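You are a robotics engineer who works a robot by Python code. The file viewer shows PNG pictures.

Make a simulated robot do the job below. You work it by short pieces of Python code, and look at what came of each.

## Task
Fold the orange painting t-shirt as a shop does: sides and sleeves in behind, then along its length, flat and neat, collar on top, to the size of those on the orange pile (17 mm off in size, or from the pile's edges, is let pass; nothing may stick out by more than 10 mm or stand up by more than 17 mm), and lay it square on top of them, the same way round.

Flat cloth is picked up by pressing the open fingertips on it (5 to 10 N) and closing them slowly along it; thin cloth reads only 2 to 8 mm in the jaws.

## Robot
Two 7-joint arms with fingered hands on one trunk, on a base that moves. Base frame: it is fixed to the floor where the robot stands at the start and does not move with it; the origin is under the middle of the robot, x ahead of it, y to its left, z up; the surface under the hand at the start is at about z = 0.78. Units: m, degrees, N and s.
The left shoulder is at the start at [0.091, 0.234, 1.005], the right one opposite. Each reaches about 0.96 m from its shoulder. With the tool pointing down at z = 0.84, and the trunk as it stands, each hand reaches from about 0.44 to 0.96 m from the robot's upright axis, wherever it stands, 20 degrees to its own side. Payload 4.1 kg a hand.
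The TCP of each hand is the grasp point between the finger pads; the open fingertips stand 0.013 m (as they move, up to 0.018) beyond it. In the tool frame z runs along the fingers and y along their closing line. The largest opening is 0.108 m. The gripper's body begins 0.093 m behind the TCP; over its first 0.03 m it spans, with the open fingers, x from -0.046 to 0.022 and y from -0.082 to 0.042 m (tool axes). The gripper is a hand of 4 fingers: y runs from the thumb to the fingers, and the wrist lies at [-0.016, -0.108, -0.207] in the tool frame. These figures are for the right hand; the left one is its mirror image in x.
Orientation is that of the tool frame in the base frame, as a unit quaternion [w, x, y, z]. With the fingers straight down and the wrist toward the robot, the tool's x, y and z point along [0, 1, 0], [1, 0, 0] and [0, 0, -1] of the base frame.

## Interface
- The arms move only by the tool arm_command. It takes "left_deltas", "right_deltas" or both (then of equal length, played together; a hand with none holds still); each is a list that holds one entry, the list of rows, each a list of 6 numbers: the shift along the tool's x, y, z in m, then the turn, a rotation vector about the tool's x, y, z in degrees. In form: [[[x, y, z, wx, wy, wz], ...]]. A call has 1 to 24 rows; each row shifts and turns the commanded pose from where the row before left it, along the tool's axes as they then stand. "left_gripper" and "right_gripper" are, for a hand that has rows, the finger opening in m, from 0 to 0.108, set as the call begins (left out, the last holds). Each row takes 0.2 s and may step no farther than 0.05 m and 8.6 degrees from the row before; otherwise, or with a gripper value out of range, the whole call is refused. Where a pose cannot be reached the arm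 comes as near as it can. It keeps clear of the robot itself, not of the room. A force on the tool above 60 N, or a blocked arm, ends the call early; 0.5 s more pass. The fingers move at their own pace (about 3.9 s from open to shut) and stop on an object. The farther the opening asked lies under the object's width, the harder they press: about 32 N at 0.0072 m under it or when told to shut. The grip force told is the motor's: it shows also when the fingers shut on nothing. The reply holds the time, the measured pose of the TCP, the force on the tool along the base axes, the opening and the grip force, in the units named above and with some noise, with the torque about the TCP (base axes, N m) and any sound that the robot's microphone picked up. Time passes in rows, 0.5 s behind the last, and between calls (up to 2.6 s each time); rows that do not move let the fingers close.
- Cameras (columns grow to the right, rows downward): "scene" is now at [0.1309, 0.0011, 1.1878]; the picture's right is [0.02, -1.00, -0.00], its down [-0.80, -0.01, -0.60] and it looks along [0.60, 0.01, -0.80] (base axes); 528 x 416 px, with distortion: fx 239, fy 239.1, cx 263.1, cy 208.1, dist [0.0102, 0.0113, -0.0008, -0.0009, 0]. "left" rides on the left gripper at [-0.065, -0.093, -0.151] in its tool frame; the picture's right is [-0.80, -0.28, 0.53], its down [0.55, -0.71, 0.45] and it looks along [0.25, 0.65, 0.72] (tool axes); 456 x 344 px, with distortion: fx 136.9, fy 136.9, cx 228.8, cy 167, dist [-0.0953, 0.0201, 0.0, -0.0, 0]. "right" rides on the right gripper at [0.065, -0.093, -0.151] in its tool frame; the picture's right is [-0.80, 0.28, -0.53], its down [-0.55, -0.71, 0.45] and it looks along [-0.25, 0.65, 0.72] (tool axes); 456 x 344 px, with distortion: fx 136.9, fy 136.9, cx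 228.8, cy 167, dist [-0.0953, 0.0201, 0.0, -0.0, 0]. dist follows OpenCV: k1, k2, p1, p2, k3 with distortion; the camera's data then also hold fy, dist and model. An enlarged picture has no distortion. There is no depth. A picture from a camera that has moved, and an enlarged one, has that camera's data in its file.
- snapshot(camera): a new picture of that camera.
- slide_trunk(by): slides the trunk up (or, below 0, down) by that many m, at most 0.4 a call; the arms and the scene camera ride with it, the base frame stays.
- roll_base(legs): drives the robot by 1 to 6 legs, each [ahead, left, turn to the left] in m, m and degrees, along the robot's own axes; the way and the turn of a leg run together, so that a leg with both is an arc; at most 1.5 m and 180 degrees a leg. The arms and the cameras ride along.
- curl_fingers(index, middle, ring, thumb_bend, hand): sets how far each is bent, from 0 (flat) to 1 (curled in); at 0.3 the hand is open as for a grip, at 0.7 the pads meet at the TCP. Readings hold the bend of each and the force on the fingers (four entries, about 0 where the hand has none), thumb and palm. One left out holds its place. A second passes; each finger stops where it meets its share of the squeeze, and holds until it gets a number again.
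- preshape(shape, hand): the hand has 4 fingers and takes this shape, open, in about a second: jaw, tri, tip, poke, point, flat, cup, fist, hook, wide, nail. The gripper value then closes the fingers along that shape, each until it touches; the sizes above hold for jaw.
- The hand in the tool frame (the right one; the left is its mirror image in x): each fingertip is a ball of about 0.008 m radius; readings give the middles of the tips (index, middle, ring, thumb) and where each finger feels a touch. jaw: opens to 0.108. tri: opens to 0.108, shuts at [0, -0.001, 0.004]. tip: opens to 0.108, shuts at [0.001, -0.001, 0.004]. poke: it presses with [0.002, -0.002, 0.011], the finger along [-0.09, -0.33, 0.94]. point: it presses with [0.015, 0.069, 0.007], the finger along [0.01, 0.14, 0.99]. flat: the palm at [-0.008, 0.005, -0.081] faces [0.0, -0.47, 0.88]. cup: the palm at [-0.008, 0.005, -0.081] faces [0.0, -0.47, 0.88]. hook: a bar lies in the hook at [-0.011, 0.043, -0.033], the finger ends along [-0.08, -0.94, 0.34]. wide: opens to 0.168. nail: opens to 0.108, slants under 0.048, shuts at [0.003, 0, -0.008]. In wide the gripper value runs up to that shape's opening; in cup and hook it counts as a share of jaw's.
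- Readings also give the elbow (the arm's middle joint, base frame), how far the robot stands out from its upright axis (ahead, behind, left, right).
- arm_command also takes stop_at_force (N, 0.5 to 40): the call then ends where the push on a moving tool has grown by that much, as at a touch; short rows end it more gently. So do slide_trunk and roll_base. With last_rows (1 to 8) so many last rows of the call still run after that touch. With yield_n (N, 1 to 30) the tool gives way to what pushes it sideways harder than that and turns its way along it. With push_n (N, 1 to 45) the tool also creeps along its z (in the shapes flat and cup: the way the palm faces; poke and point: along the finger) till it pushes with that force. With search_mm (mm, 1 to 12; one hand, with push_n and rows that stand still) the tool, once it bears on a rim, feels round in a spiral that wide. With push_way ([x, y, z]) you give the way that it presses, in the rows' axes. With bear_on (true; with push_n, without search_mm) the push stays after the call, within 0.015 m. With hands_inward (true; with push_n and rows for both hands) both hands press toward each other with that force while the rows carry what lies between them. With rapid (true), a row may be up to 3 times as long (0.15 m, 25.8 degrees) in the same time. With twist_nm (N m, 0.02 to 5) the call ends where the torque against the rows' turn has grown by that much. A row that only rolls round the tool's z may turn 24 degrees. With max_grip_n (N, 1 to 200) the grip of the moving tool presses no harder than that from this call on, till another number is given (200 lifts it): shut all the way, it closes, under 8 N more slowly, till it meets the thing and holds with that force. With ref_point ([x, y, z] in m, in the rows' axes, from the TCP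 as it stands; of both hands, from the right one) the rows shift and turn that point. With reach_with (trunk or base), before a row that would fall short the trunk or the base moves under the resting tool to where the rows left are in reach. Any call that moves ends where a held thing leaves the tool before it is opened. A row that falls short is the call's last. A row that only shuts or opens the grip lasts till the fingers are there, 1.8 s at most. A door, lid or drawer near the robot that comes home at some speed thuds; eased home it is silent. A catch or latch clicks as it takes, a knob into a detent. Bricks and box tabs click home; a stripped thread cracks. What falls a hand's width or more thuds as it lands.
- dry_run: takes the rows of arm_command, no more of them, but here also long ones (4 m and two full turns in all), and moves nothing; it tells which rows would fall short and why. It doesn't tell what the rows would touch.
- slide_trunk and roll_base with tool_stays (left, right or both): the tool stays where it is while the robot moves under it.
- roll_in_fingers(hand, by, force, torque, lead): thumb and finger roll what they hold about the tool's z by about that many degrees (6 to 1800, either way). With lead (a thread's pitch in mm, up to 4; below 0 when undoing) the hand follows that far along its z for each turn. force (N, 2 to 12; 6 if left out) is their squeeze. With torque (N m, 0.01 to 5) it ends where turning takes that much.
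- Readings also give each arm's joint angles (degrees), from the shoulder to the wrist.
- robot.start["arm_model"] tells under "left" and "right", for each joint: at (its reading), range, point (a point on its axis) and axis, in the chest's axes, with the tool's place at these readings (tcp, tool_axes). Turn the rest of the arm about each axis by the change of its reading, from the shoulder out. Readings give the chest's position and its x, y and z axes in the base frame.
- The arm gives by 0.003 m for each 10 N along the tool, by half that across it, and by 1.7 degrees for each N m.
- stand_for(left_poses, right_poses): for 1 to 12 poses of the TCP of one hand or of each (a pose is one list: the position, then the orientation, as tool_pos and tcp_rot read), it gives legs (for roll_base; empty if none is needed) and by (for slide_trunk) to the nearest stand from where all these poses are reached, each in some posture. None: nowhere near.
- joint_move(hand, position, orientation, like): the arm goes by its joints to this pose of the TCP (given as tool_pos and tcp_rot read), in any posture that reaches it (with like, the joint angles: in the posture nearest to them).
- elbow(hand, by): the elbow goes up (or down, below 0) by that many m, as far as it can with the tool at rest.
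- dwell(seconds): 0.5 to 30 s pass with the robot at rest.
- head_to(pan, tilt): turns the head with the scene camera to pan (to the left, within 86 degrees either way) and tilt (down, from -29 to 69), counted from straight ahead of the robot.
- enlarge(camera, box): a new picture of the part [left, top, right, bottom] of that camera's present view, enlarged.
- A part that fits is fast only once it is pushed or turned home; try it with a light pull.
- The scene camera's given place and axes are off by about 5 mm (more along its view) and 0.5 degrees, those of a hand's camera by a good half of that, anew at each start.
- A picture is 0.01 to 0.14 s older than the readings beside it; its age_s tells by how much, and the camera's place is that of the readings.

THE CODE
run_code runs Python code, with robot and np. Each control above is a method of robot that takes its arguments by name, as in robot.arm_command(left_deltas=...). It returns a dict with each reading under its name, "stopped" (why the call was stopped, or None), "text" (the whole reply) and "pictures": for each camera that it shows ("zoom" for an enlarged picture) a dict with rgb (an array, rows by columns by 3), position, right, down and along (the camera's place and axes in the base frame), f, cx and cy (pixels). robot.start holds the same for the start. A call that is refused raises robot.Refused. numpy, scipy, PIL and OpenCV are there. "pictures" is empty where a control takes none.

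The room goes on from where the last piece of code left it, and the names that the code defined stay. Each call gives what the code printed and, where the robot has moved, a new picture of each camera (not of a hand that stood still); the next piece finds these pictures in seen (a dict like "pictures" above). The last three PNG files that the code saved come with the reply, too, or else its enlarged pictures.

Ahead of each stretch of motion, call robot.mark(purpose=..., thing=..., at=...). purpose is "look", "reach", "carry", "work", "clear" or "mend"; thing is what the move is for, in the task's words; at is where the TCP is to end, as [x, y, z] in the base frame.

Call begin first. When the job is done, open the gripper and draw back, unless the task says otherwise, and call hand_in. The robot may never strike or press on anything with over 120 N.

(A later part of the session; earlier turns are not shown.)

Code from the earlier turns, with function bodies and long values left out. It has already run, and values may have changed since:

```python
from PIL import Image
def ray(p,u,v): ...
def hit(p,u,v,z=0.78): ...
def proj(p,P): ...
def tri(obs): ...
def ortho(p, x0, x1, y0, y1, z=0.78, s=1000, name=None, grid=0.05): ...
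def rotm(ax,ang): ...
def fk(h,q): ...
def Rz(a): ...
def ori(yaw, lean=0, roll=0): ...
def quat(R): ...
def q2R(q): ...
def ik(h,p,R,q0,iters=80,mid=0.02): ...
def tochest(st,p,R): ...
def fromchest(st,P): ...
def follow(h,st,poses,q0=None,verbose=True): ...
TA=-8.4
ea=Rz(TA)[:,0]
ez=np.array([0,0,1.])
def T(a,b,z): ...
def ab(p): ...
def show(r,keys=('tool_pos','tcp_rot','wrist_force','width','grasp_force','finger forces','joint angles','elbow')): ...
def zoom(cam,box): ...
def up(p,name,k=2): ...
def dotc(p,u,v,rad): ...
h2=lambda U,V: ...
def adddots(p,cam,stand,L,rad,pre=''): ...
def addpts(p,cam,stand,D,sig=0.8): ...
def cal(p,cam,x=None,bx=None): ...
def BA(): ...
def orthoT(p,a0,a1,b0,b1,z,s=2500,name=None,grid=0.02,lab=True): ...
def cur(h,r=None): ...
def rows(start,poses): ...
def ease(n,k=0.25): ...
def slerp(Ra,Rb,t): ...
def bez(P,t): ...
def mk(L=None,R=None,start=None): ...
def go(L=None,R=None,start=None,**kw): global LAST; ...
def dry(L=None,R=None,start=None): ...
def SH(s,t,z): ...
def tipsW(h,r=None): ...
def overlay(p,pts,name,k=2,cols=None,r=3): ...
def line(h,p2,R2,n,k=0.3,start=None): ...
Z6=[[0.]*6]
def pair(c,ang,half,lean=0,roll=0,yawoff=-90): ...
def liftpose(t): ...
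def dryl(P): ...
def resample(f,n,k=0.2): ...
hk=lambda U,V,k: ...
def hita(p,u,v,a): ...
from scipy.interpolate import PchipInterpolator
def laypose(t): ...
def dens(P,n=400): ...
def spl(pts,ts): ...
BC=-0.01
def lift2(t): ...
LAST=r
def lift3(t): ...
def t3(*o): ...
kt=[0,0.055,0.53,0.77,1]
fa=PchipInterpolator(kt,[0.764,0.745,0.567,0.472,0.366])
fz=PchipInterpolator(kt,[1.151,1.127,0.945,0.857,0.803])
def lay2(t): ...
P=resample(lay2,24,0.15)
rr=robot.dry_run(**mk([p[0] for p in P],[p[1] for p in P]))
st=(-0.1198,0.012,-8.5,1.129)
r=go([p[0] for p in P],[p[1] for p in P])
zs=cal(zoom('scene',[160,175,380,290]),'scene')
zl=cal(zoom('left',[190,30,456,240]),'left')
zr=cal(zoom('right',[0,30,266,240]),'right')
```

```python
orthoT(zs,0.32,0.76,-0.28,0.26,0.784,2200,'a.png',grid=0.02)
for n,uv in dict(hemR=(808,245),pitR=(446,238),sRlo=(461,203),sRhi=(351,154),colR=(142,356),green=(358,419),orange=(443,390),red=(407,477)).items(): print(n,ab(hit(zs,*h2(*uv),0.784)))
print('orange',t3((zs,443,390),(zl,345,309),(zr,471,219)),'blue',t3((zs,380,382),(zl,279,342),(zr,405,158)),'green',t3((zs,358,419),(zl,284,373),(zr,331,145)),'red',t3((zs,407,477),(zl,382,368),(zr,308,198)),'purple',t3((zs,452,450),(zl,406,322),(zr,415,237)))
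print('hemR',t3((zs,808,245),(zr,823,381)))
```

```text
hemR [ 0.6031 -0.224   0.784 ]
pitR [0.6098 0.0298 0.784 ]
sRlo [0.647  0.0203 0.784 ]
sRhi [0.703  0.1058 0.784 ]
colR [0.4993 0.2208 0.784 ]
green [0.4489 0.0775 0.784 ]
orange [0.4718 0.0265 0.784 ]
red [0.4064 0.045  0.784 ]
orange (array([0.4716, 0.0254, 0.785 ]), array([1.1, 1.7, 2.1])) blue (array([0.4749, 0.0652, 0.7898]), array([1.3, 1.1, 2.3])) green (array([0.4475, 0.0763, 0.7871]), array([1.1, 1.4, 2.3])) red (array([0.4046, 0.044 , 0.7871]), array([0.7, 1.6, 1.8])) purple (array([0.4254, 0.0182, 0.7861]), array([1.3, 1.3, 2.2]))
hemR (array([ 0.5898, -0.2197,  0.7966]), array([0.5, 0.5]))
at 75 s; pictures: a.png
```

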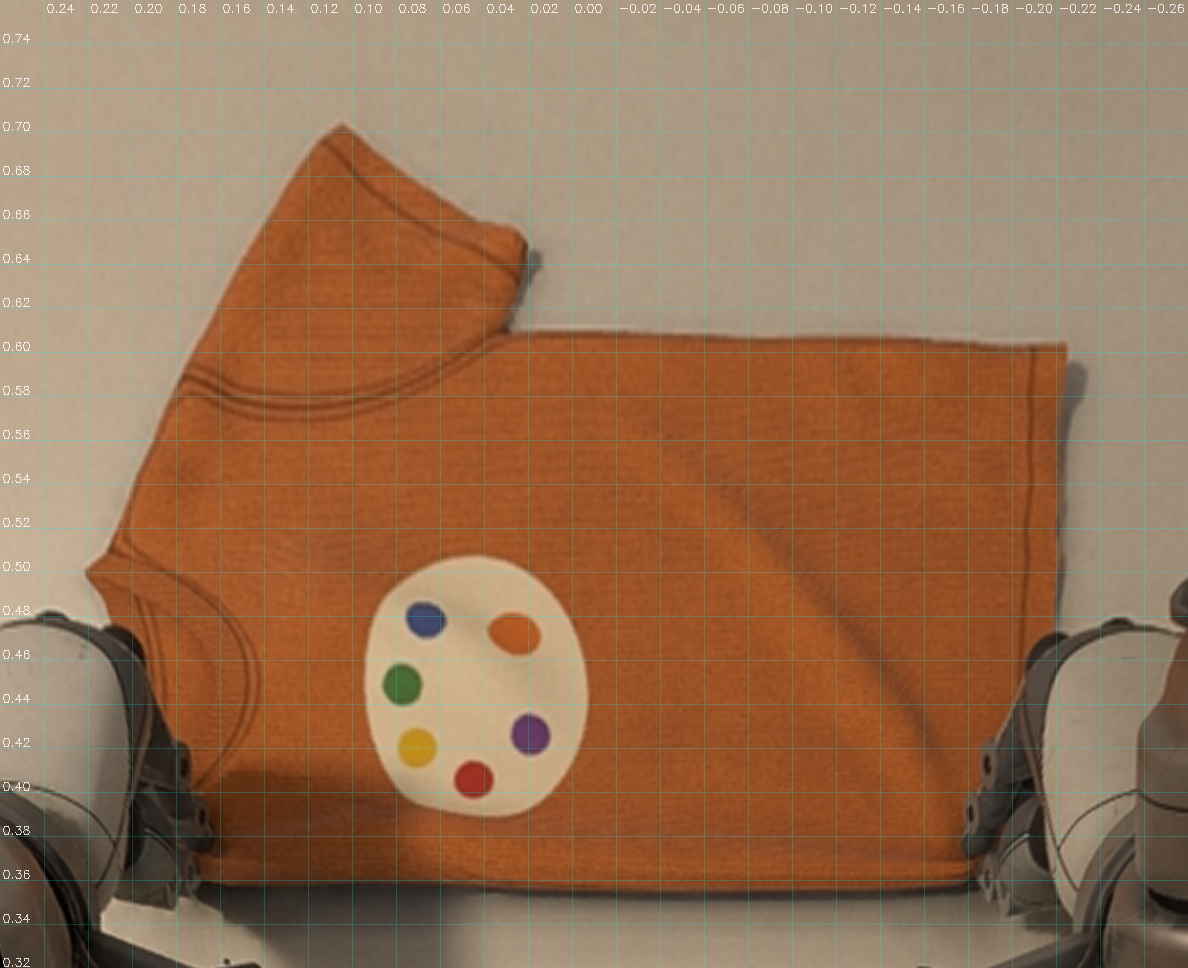

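```python
pl,Rl=cur('left');pr,Rr=cur('right');Rg=ori(TA,-0.8)
hL=T(0.532,0.170,0.824);hR=T(0.523,-0.187,0.824)
def relpath(p,Rm,hv,n=15):
    first=[(p+(-0.0022*ea+0.0016*ez)*(i+1),Rm) for i in range(5)]
    p1=first[-1][0];b1=ab(p1);b2=ab(hv);ts=ease(n,0.3)
    return first+[(q,slerp(Rm,Rg,np.clip((t-0.1)/0.8,0,1))) for q,t in zip(spl([p1,p1-Rm[:,2]*0.03,T(0.39,b1[1],0.86),T(0.48,b2[1],0.855),hv],ts),ts)]
L=relpath(pl,Rl,hL);R=relpath(pr,Rr,hR)
rr=robot.dry_run(**mk(L,R));print(rr['text'])
if 'every row is in reach' in rr['text']:
    robot.mark(purpose='reach',thing='orange painting t-shirt',at=hR.tolist())
    r=go(L,R,left_gripper=0.031,right_gripper=0.031)
    zs=cal(zoom('scene',[170,165,360,280]),'scene');zl=cal(zoom('left',[200,90,440,344]),'left');zr=cal(zoom('right',[110,110,280,320]),'right')
    A=orthoT(zl,0.32,0.72,0.0,0.26,0.784,2400,None,0.02);B=orthoT(zr,0.32,0.72,-0.26,0.0,0.784,2400,None,0.02)
    Image.fromarray(np.hstack([A,B])).save('b.png');up(zs,'a.png');up(zr,'right.png')
```

```text
left hand would fall short: row 9 (row 9: the arm would meet the robot's body; short by 0.007 m and 1.0 degrees; another posture of the arm reaches the last pose; with reach_with the robot looks for a place from which the rows are in reach)
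right hand would fall short: row 8 (row 8: joint 4 at its end (1 is at the shoulder); short by 0.007 m and 0.0 degrees; another posture of the arm reaches the last pose; with reach_with the robot looks for a place from which the rows are in reach)
left fingertips at the last pose, as now bent (base frame): [[0.551, 0.08, 0.819], [0.555, 0.099, 0.818], [0.556, 0.116, 0.823], [0.54, 0.091, 0.819]]
right fingertips at the last pose, as now bent (base frame): [[0.495, -0.252, 0.82], [0.492, -0.272, 0.821], [0.486, -0.288, 0.824], [0.482, -0.259, 0.821]]
at 75 s; pictures: scene
```

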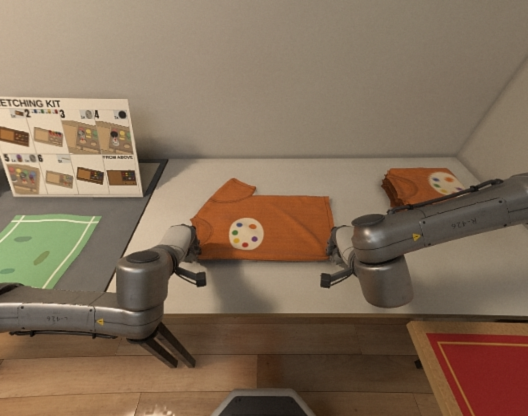

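```python
def relpath(p,Rm,hv,n=15):
    R1=ori(TA,-9)
    first=[(p+(-0.0018*ea+0.0016*ez)*(i+1),slerp(Rm,R1,(i+1)/5)) for i in range(5)]
    p1=first[-1][0];b1=ab(p1);b2=ab(hv);ts=ease(n,0.3)
    return first+[(q,slerp(R1,Rg,np.clip(t/0.25,0,1))) for q,t in zip(spl([p1,p1+0.025*ez,T(0.39,b1[1],0.855),T(0.48,b2[1],0.853),hv],ts),ts)]
L=relpath(pl,Rl,hL);R=relpath(pr,Rr,hR)
rr=robot.dry_run(**mk(L,R));print(rr['text'])
if 'every row is in reach' in rr['text']:
    robot.mark(purpose='reach',thing='orange painting t-shirt',at=hR.tolist())
    r=go(L,R,left_gripper=0.031,right_gripper=0.031)
    zs=cal(zoom('scene',[170,165,360,280]),'scene');zl=cal(zoom('left',[200,90,440,344]),'left');zr=cal(zoom('right',[110,110,280,320]),'right')
    A=orthoT(zl,0.32,0.72,0.0,0.26,0.784,2400,None,0.02);B=orthoT(zr,0.32,0.72,-0.26,0.0,0.784,2400,None,0.02)
    Image.fromarray(np.hstack([A,B])).save('b.png');up(zs,'a.png');up(zr,'right.png')
```

```text
every row is in reach
left fingertips at the last pose, as now bent (base frame): [[0.551, 0.08, 0.82], [0.554, 0.099, 0.819], [0.556, 0.116, 0.824], [0.54, 0.091, 0.819]]
right fingertips at the last pose, as now bent (base frame): [[0.495, -0.252, 0.82], [0.492, -0.272, 0.821], [0.486, -0.288, 0.824], [0.482, -0.259, 0.821]]
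t 79.8 stopped None base [-0.1198, 0.012, -8.5] chest [-0.1132, 0.0076, 1.1293]
left {'tool_pos': [0.5507, 0.0899, 0.823], 'tcp_rot': [-0.001, 0.759, 0.651, 0.004], 'wrist_force': [-2.2, 1.5, 2.2], 'width': 0.031, 'grasp_force': 0.2, 'finger forces': [0.1, 0.0, 0.0, 0.0, 0.0, 0.0], 'joint angles': [31.3, 22.1, -26.0, 112.5, 13.3, -97.3, 39.1], 'elbow': [0.233, 0.309, 0.84]}
right {'tool_pos': [0.49, -0.2612, 0.824], 'tcp_rot': [0.005, 0.757, 0.653, 0.006], 'wrist_force': [0.8, 0.0, 0.2], 'width': 0.0302, 'grasp_force': 0.1, 'finger forces': [0.0, 0.1, 0.0, 0.0, 0.0, 0.0], 'joint angles': [82.5, 58.8, -90.2, 104.0, -128.3, 57.4, -100.9], 'elbow': [0.206, -0.51, 1.177]}
  >> left joints allow a turn about the tool's z of: [230.0, -70.0]
  >> right joints allow a turn about the tool's z of: [310.0, -30.0]
left off mm [-0.4 -0.6 -1. ] deg [ 0.5  0.5 -0.4]
right off mm [-0.1  0.2  0. ] deg [ 0.1 -0.1 -0. ]
at 80 s; pictures: scene, right, left, b.png, a.png, right.png
```

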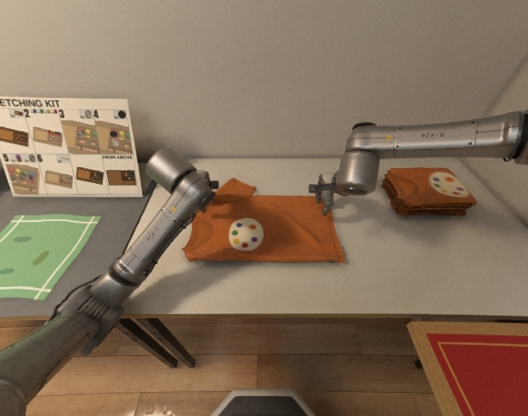

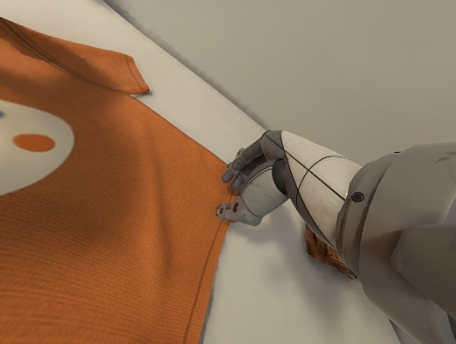

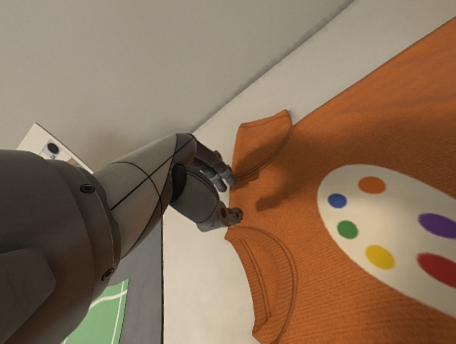

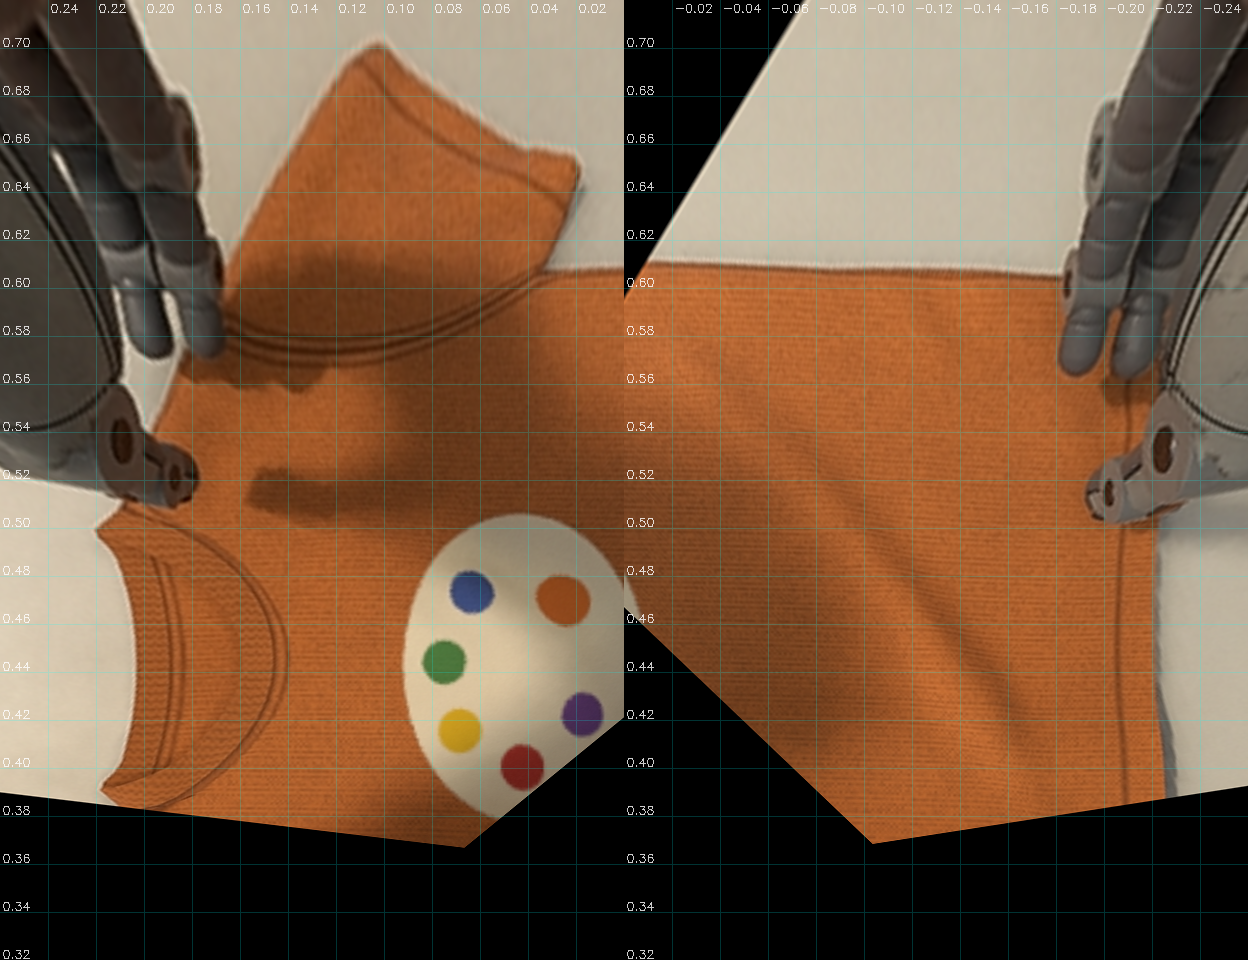

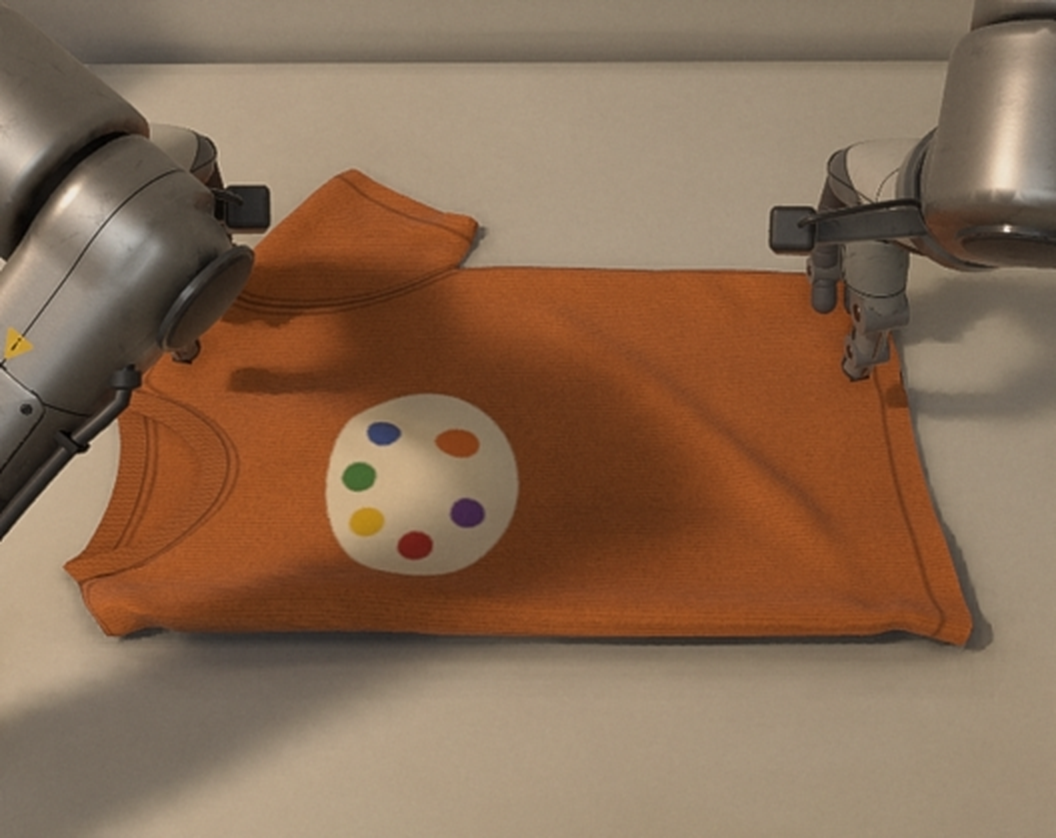

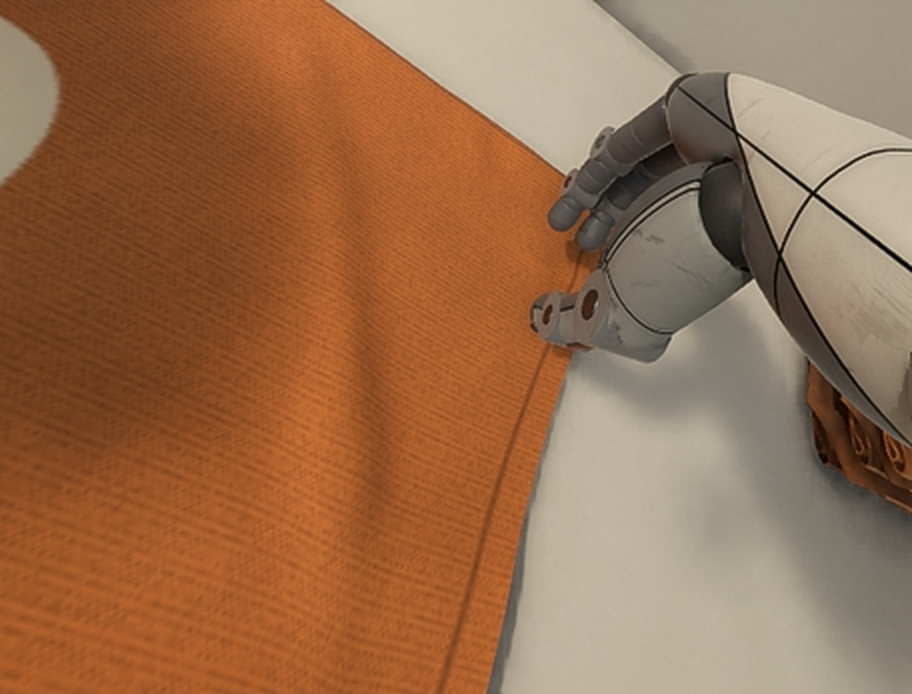

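```python
robot.mark(purpose='reach',thing='orange painting t-shirt',at=hL.tolist())
r=robot.elbow(hand='left',by=0.22);LAST=r;show(r)
zs=cal(zoom('scene',[170,165,360,280]),'scene')
orthoT(zs,0.32,0.76,-0.28,0.26,0.786,2200,'a.png',grid=0.02)
print([ab(x) for x in tipsW('left')],[ab(x) for x in tipsW('right')])
```

```text
t 81.5 stopped None base [-0.1198, 0.012, -8.5] chest [-0.1131, 0.0081, 1.1282]
left {'tool_pos': [0.5505, 0.0896, 0.8238], 'tcp_rot': [0.002, 0.758, 0.652, 0.004], 'wrist_force': [-2.1, 0.0, -0.4], 'width': 0.031, 'grasp_force': 0.0, 'finger forces': [0.0, 0.0, 0.0, 0.0, 0.0, 0.0], 'joint angles': [60.2, 56.4, -74.9, 117.9, 34.2, -72.4, 83.4], 'elbow': [0.316, 0.439, 1.06]}
right {'tool_pos': [0.4898, -0.2615, 0.8244], 'tcp_rot': [0.005, 0.757, 0.653, 0.007], 'wrist_force': [-0.3, 0.8, 0.6], 'width': 0.0302, 'grasp_force': 0.1, 'finger forces': [0.0, 0.0, 0.1, 0.1, 0.0, 0.1], 'joint angles': [82.5, 58.9, -90.1, 104.2, -128.3, 57.5, -100.9], 'elbow': [0.205, -0.51, 1.177]}
[array([0.5545, 0.1594, 0.8199]), array([0.5556, 0.1788, 0.8199]), array([0.5548, 0.1954, 0.8231]), array([0.507 , 0.1712, 0.8205])] [array([ 0.546 , -0.1778,  0.821 ]), array([ 0.5461, -0.1968,  0.8207]), array([ 0.5465, -0.2143,  0.8241]), array([ 0.4988, -0.1895,  0.8203])]
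at 82 s; pictures: scene, a.png
```

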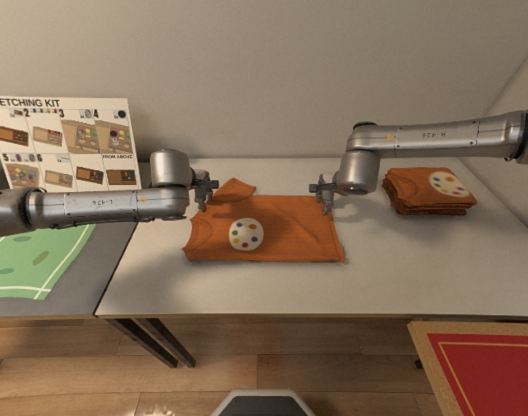

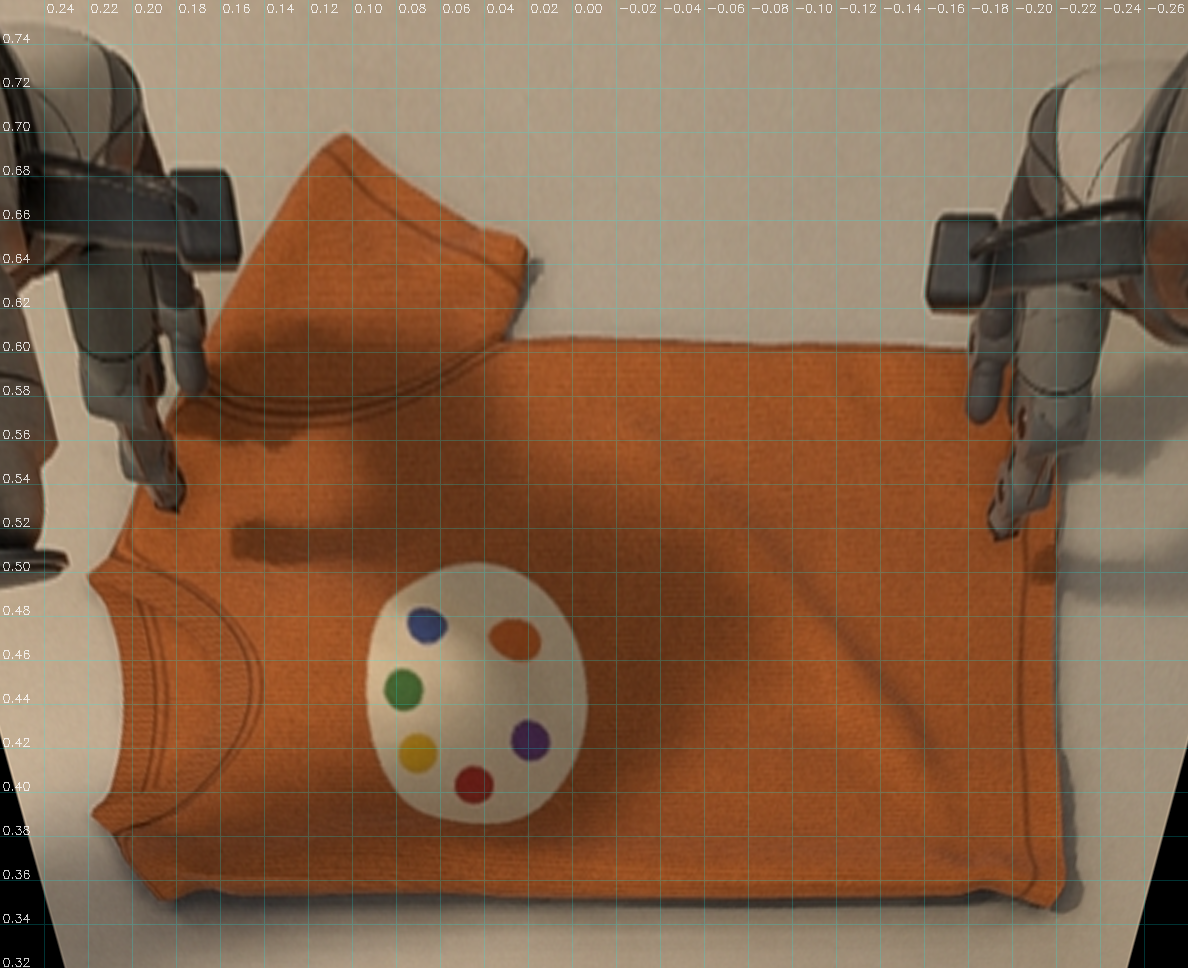

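```python
gL=T(0.5275,0.172,0.7985);gR=T(0.523,-0.189,0.7985)
robot.mark(purpose='reach',thing='orange painting t-shirt',at=gR.tolist())
r=go(line('left',gL,Rg,4),line('right',gR,Rg,4))
r=robot.arm_command(left_deltas=[Z6*6],right_deltas=[Z6*6],push_n=7);LAST=r;show(r,('tool_pos','wrist_force','width'))
robot.mark(purpose='work',thing='orange painting t-shirt',at=gR.tolist())
r=robot.arm_command(left_deltas=[Z6*8],right_deltas=[Z6*8],left_gripper=0.0,right_gripper=0.0,push_n=7,max_grip_n=10);LAST=r;show(r,('tool_pos','wrist_force','width','grasp_force','elbow'))
print(r['left_fingertips'],r['right_fingertips'])
up(zoom('right',[150,150,260,250]),'right.png');up(zoom('left',[200,150,310,250]),'left.png');up(zoom('scene',[170,165,360,280]),'a.png')
```

```text
t 82.8 stopped None base [-0.1197, 0.012, -8.5] chest [-0.1131, 0.008, 1.1283]
left {'tool_pos': [0.5472, 0.093, 0.7978], 'tcp_rot': [0.007, 0.758, 0.652, 0.003], 'wrist_force': [-0.1, 0.7, 3.6], 'width': 0.031, 'grasp_force': 0.1, 'finger forces': [0.1, 0.0, 0.0, 0.0, 0.0, 0.0], 'joint angles': [57.0, 55.8, -75.4, 116.8, 30.5, -70.5, 84.0], 'elbow': [0.309, 0.442, 1.043]}
right {'tool_pos': [0.4895, -0.2635, 0.7987], 'tcp_rot': [0.006, 0.757, 0.653, 0.006], 'wrist_force': [-1.3, -0.7, 0.3], 'width': 0.0302, 'grasp_force': 0.0, 'finger forces': [0.0, 0.1, 0.0, 0.0, 0.1, 0.1], 'joint angles': [80.2, 57.7, -90.6, 103.1, -131.3, 56.4, -99.6], 'elbow': [0.208, -0.509, 1.161]}
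  >> left joints allow a turn about the tool's z of: [60.0, -100.0]
  >> right joints allow a turn about the tool's z of: [310.0, -30.0]
left off mm [ 0.2 -0.1 -0.7] deg [-0.3  0.  -0.2]
right off mm [-0.3 -0.1  0.2] deg [ 0.  -0.2 -0. ]
t 84.5 stopped None base [-0.1198, 0.012, -8.5] chest [-0.114, 0.0083, 1.1283]
left {'tool_pos': [0.5468, 0.0933, 0.7941], 'wrist_force': [0.0, 1.3, 4.6], 'width': 0.031}
right {'tool_pos': [0.4902, -0.263, 0.7943], 'wrist_force': [-0.1, -1.3, 3.6], 'width': 0.0281}
  >> left joints allow a turn about the tool's z of: [60.0, -100.0]
  >> right joints allow a turn about the tool's z of: [310.0, -30.0]
t 88.4 stopped None base [-0.1198, 0.012, -8.5] chest [-0.1147, 0.0082, 1.1284]
left {'tool_pos': [0.5471, 0.0924, 0.7949], 'wrist_force': [0.5, 0.5, 8.0], 'width': 0.0, 'grasp_force': 10.1, 'elbow': [0.309, 0.441, 1.039]}
right {'tool_pos': [0.4905, -0.2626, 0.7937], 'wrist_force': [0.7, -0.9, 6.6], 'width': 0.009, 'grasp_force': 9.8, 'elbow': [0.21, -0.507, 1.157]}
  >> left joints allow a turn about the tool's z of: [60.0, -100.0]
  >> right joints allow a turn about the tool's z of: [310.0, -30.0]
[[-0.0087, 0.0034, 0.005], [0.0095, 0.0043, 0.0047], [0.0268, -0.0005, 0.0011], [-0.0008, -0.0107, 0.005]] [[0.0086, 0.0095, 0.003], [-0.0093, 0.0093, 0.0031], [-0.0279, 0.0055, -0.0002], [0.0024, -0.0058, 0.0011]]
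at 88 s; pictures: scene, right, left, right.png, left.png, a.png
```

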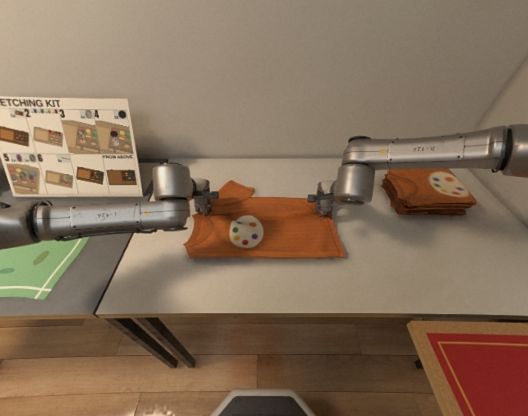

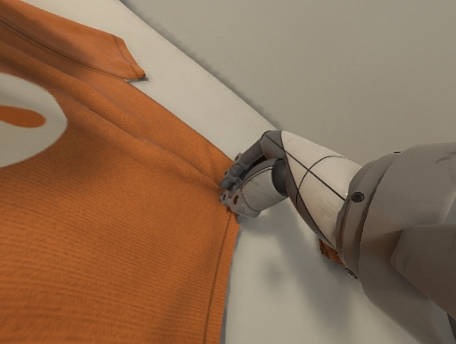

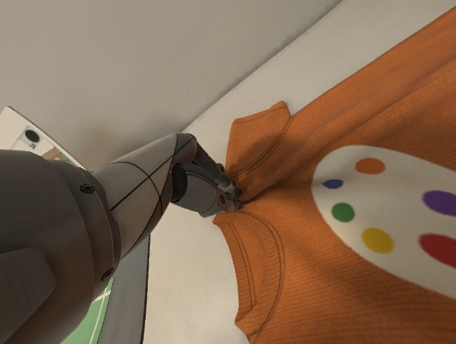

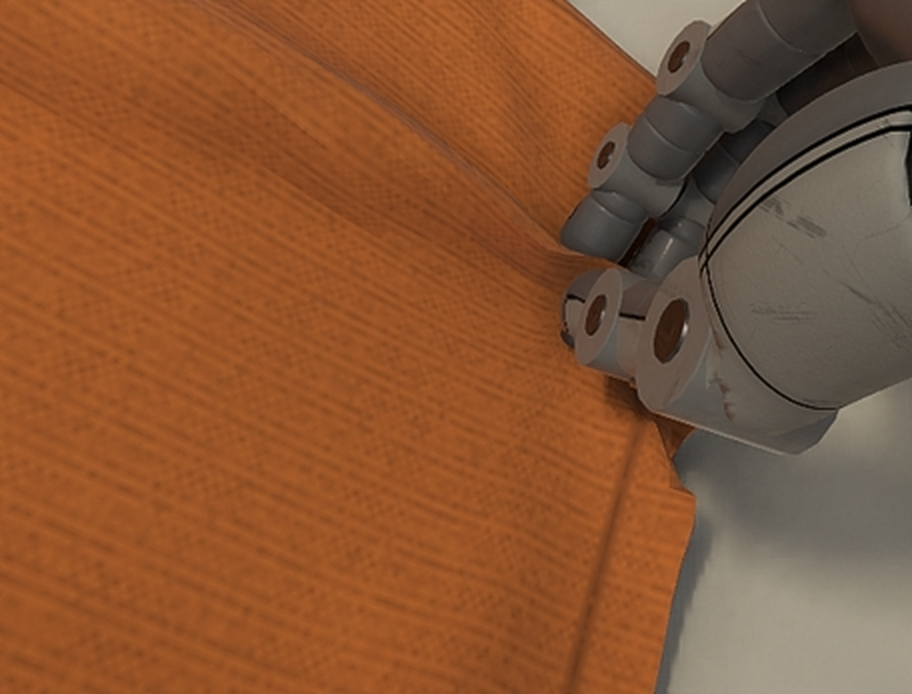

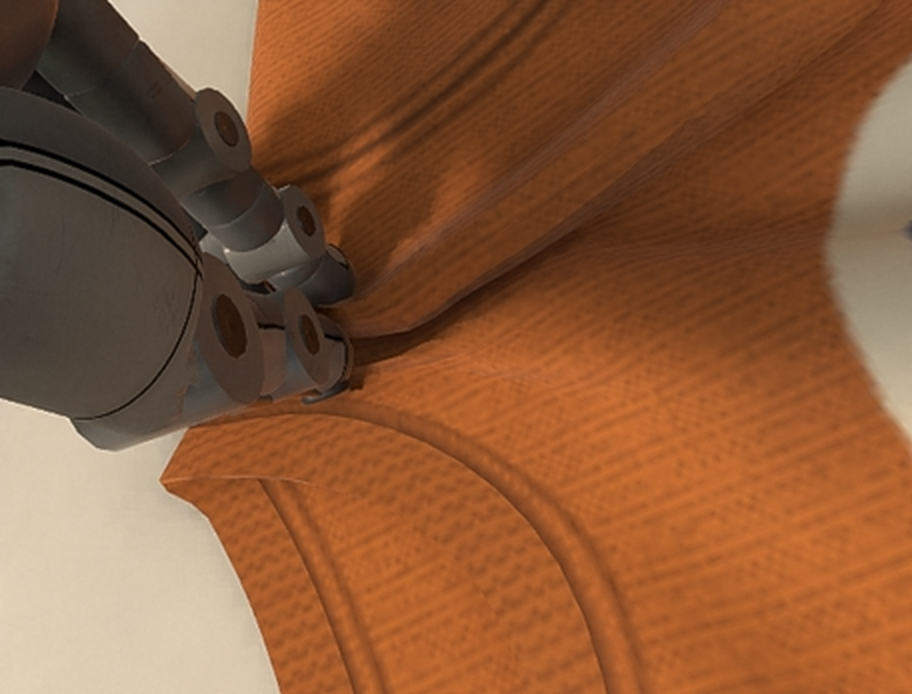

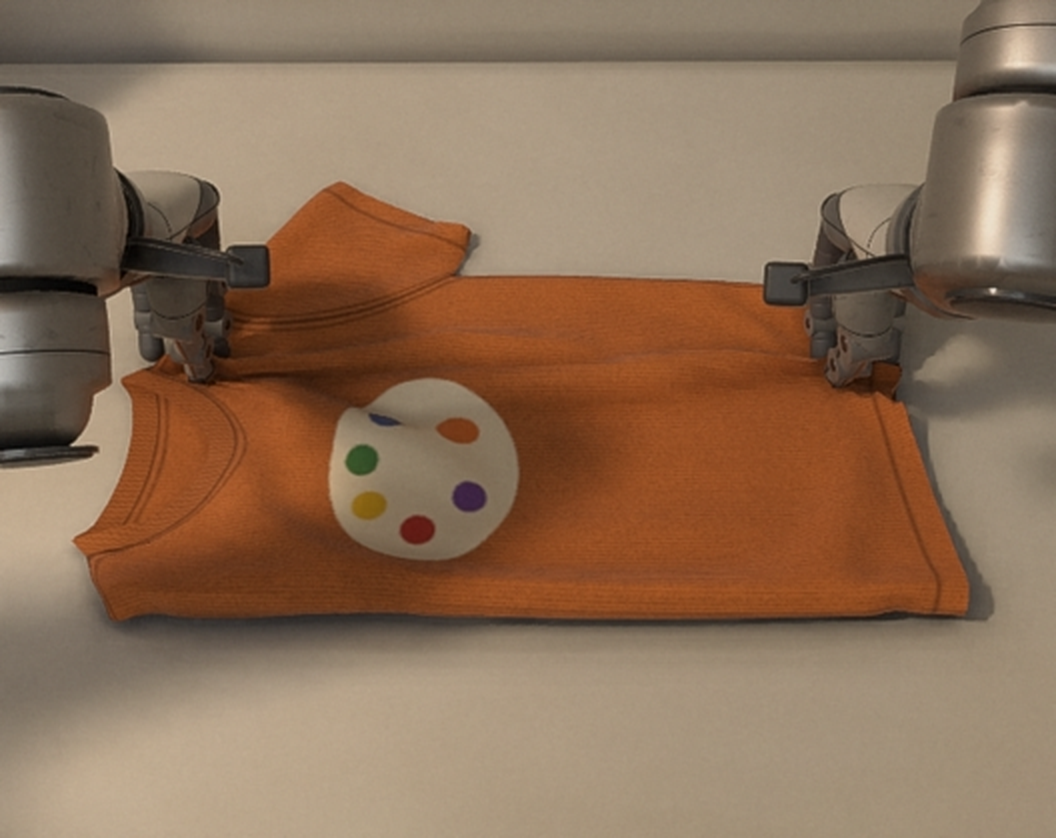

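```python
pl,Rl=cur('left');pr,Rr=cur('right');H0=np.linalg.norm((pl-pr)[:2])/2;C0=(pl+pr)/2;A0=np.degrees(np.arctan2(*(pl-pr)[1::-1]));c0=ab(C0);print(H0,c0,A0)
kt=[0,0.13,0.55,1]
fa=PchipInterpolator(kt,[c0[0],c0[0]-0.012,0.443,0.362]);fz=PchipInterpolator(kt,[c0[2],0.826,0.897,0.972])
def up2(t): return pair(T(float(fa(t)),c0[1],float(fz(t))),A0,H0+0.0012*t,lean=-0.8+26*t,yawoff=TA-A0)
P=resample(up2,18,0.25)
rr=robot.dry_run(**mk([p[0] for p in P],[p[1] for p in P]));print(rr['text'])
if 'every row is in reach' in rr['text']:
    robot.mark(purpose='work',thing='orange painting t-shirt',at=P[-1][1][0].tolist())
    r=go([p[0] for p in P],[p[1] for p in P])
    print(r['left_fingertips'],r['right_fingertips'])
    zs=cal(zoom('scene',[120,160,410,300]),'scene');up(zs,'a.png')
    zl=cal(zoom('left',[200,60,456,260]),'left');up(zl,'left.png')
    zr=cal(zoom('right',[0,60,256,260]),'right');up(zr,'right.png')
```

```text
0.17974187046984907 [ 0.5257 -0.0084  0.7943] 80.94119943102962
every row is in reach
left fingertips at the last pose, as now bent (base frame): [[0.386, 0.108, 0.963], [0.39, 0.126, 0.962], [0.389, 0.143, 0.968], [0.375, 0.117, 0.969]]
right fingertips at the last pose, as now bent (base frame): [[0.337, -0.233, 0.963], [0.335, -0.251, 0.963], [0.331, -0.267, 0.967], [0.324, -0.237, 0.971]]
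t 92.5 stopped None base [-0.1198, 0.012, -8.5] chest [-0.1136, 0.0081, 1.1291]
left {'tool_pos': [0.3858, 0.1172, 0.9687], 'tcp_rot': [-0.167, 0.736, 0.64, -0.142], 'wrist_force': [0.4, 3.1, -0.2], 'width': 0.0, 'grasp_force': 10.7, 'finger forces': [0.1, 0.0, 0.1, 0.0, 0.0, 0.1], 'joint angles': [75.1, 68.0, -60.7, 137.6, 86.3, -91.1, 85.7], 'elbow': [0.303, 0.469, 1.177]}
right {'tool_pos': [0.3296, -0.24, 0.9693], 'tcp_rot': [-0.168, 0.737, 0.638, -0.146], 'wrist_force': [-0.3, -1.9, 1.2], 'width': 0.0075, 'grasp_force': 9.9, 'finger forces': [0.0, 0.0, 0.0, 0.0, 0.0, 0.0], 'joint angles': [95.5, 70.5, -86.3, 115.3, -86.1, 75.5, -115.7], 'elbow': [0.15, -0.536, 1.262]}
  >> left joints allow a turn about the tool's z of: [240.0, -140.0]
  >> right joints allow a turn about the tool's z of: [320.0, -40.0]
left off mm [ 0.4 -0.3 -3.3] deg [0.3 0.1 0.4]
right off mm [ 1.2 -0.1 -2.7] deg [0.  0.5 0.2]
[[-0.0087, 0.0034, 0.005], [0.0087, 0.0045, 0.0049], [0.0268, -0.0005, 0.0011], [-0.0008, -0.0107, 0.005]] [[0.0094, 0.0089, 0.003], [-0.0093, 0.0095, 0.0033], [-0.0265, 0.0044, -0.0002], [0.0024, -0.0058, 0.0011]]
at 93 s; pictures: scene, right, left, a.png, left.png, right.png
```

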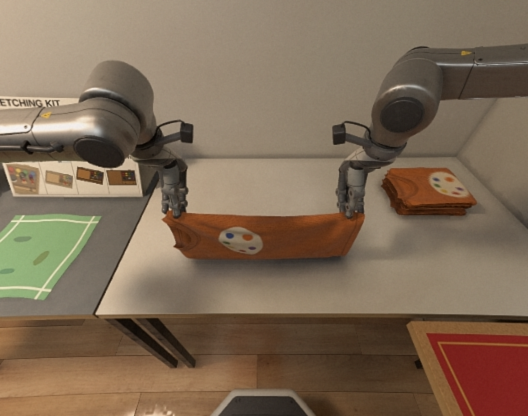

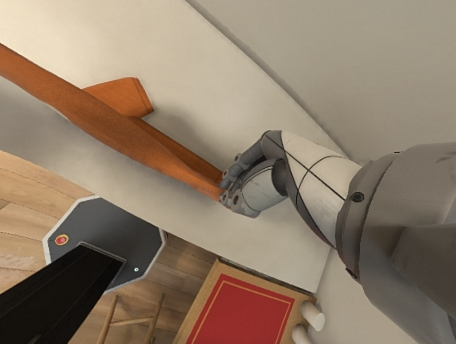

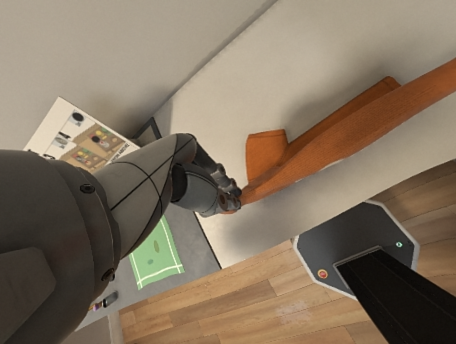

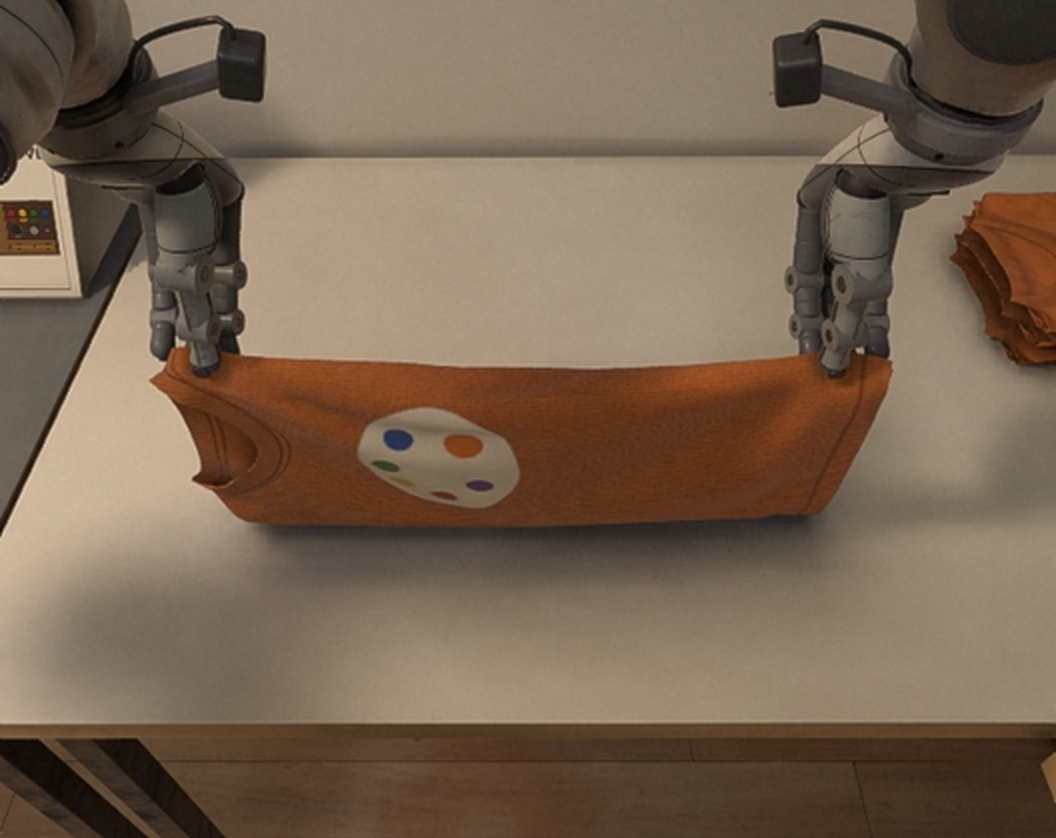

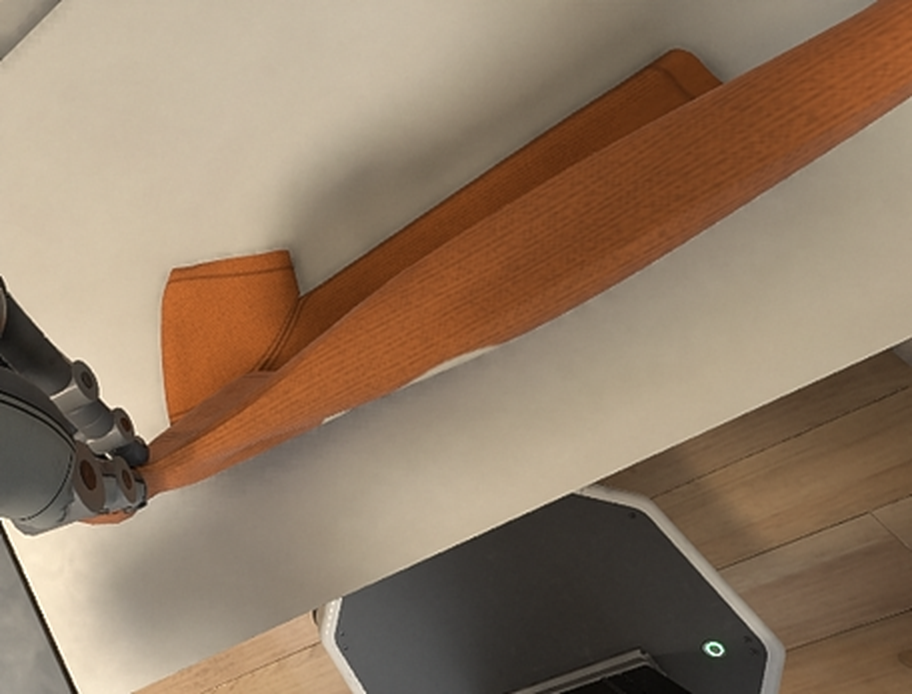

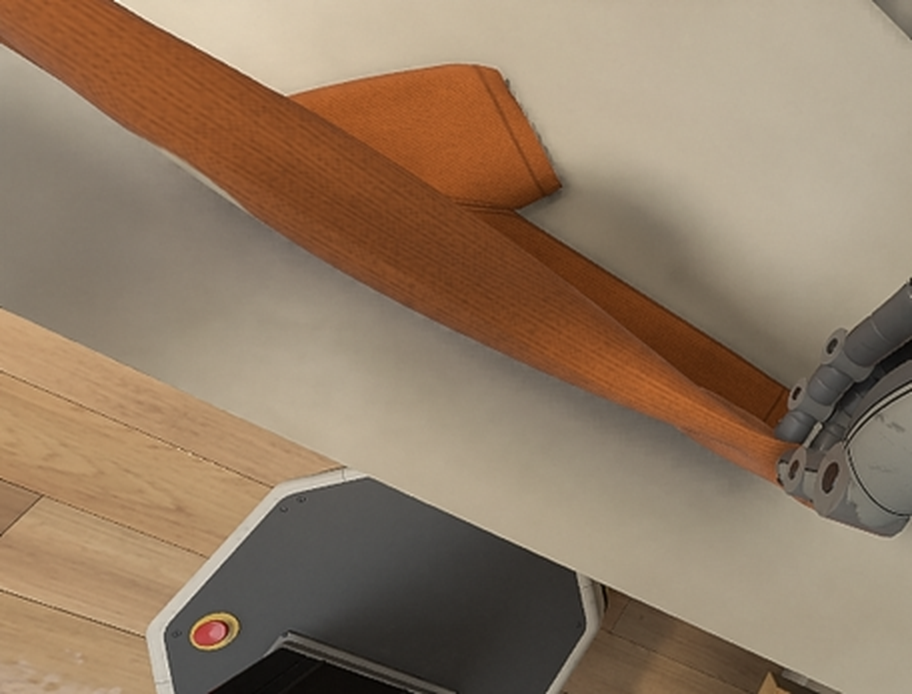

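```python
print('tip',t3((zl,171,270),(zr,478,65)),'slo',t3((zl,288,251),(zr,561,187)),'pit',t3((zl,300,296),(zr,517,211)))
for n,uv in dict(tip=(171,270),slo=(288,251),pit=(300,296),hem=(678,48)).items():print(n,ab(hit(zl,*h2(*uv),0.784)))
print('crease',[ab(hit(zs,*h2(*uv),0.795)) for uv in[(250,522),(500,527),(812,514)]])
z2=cal(zoom('left',[225,130,330,225]),'left');up(z2,'left.png')
z3=cal(zoom('right',[140,130,245,225]),'right');up(z3,'right.png')
z4=cal(zoom('scene',[310,190,380,265]),'scene');up(z4,'a.png',1.6)
```

```text
tip (array([0.4941, 0.1093, 0.7958]), array([1.9, 1.9])) slo (array([0.4575, 0.0254, 0.7795]), array([0.6, 0.6])) pit (array([0.4225, 0.0379, 0.7756]), array([1.1, 1.1]))
tip [0.5012 0.1094 0.784 ]
slo [0.4555 0.0264 0.784 ]
pit [0.4197 0.0396 0.784 ]
hem [ 0.4218 -0.2225  0.784 ]
crease [array([0.3552, 0.1879, 0.795 ]), array([0.3518, 0.0079, 0.795 ]), array([ 0.3635, -0.2169,  0.795 ])]
at 93 s; pictures: left.png, right.png, a.png
```

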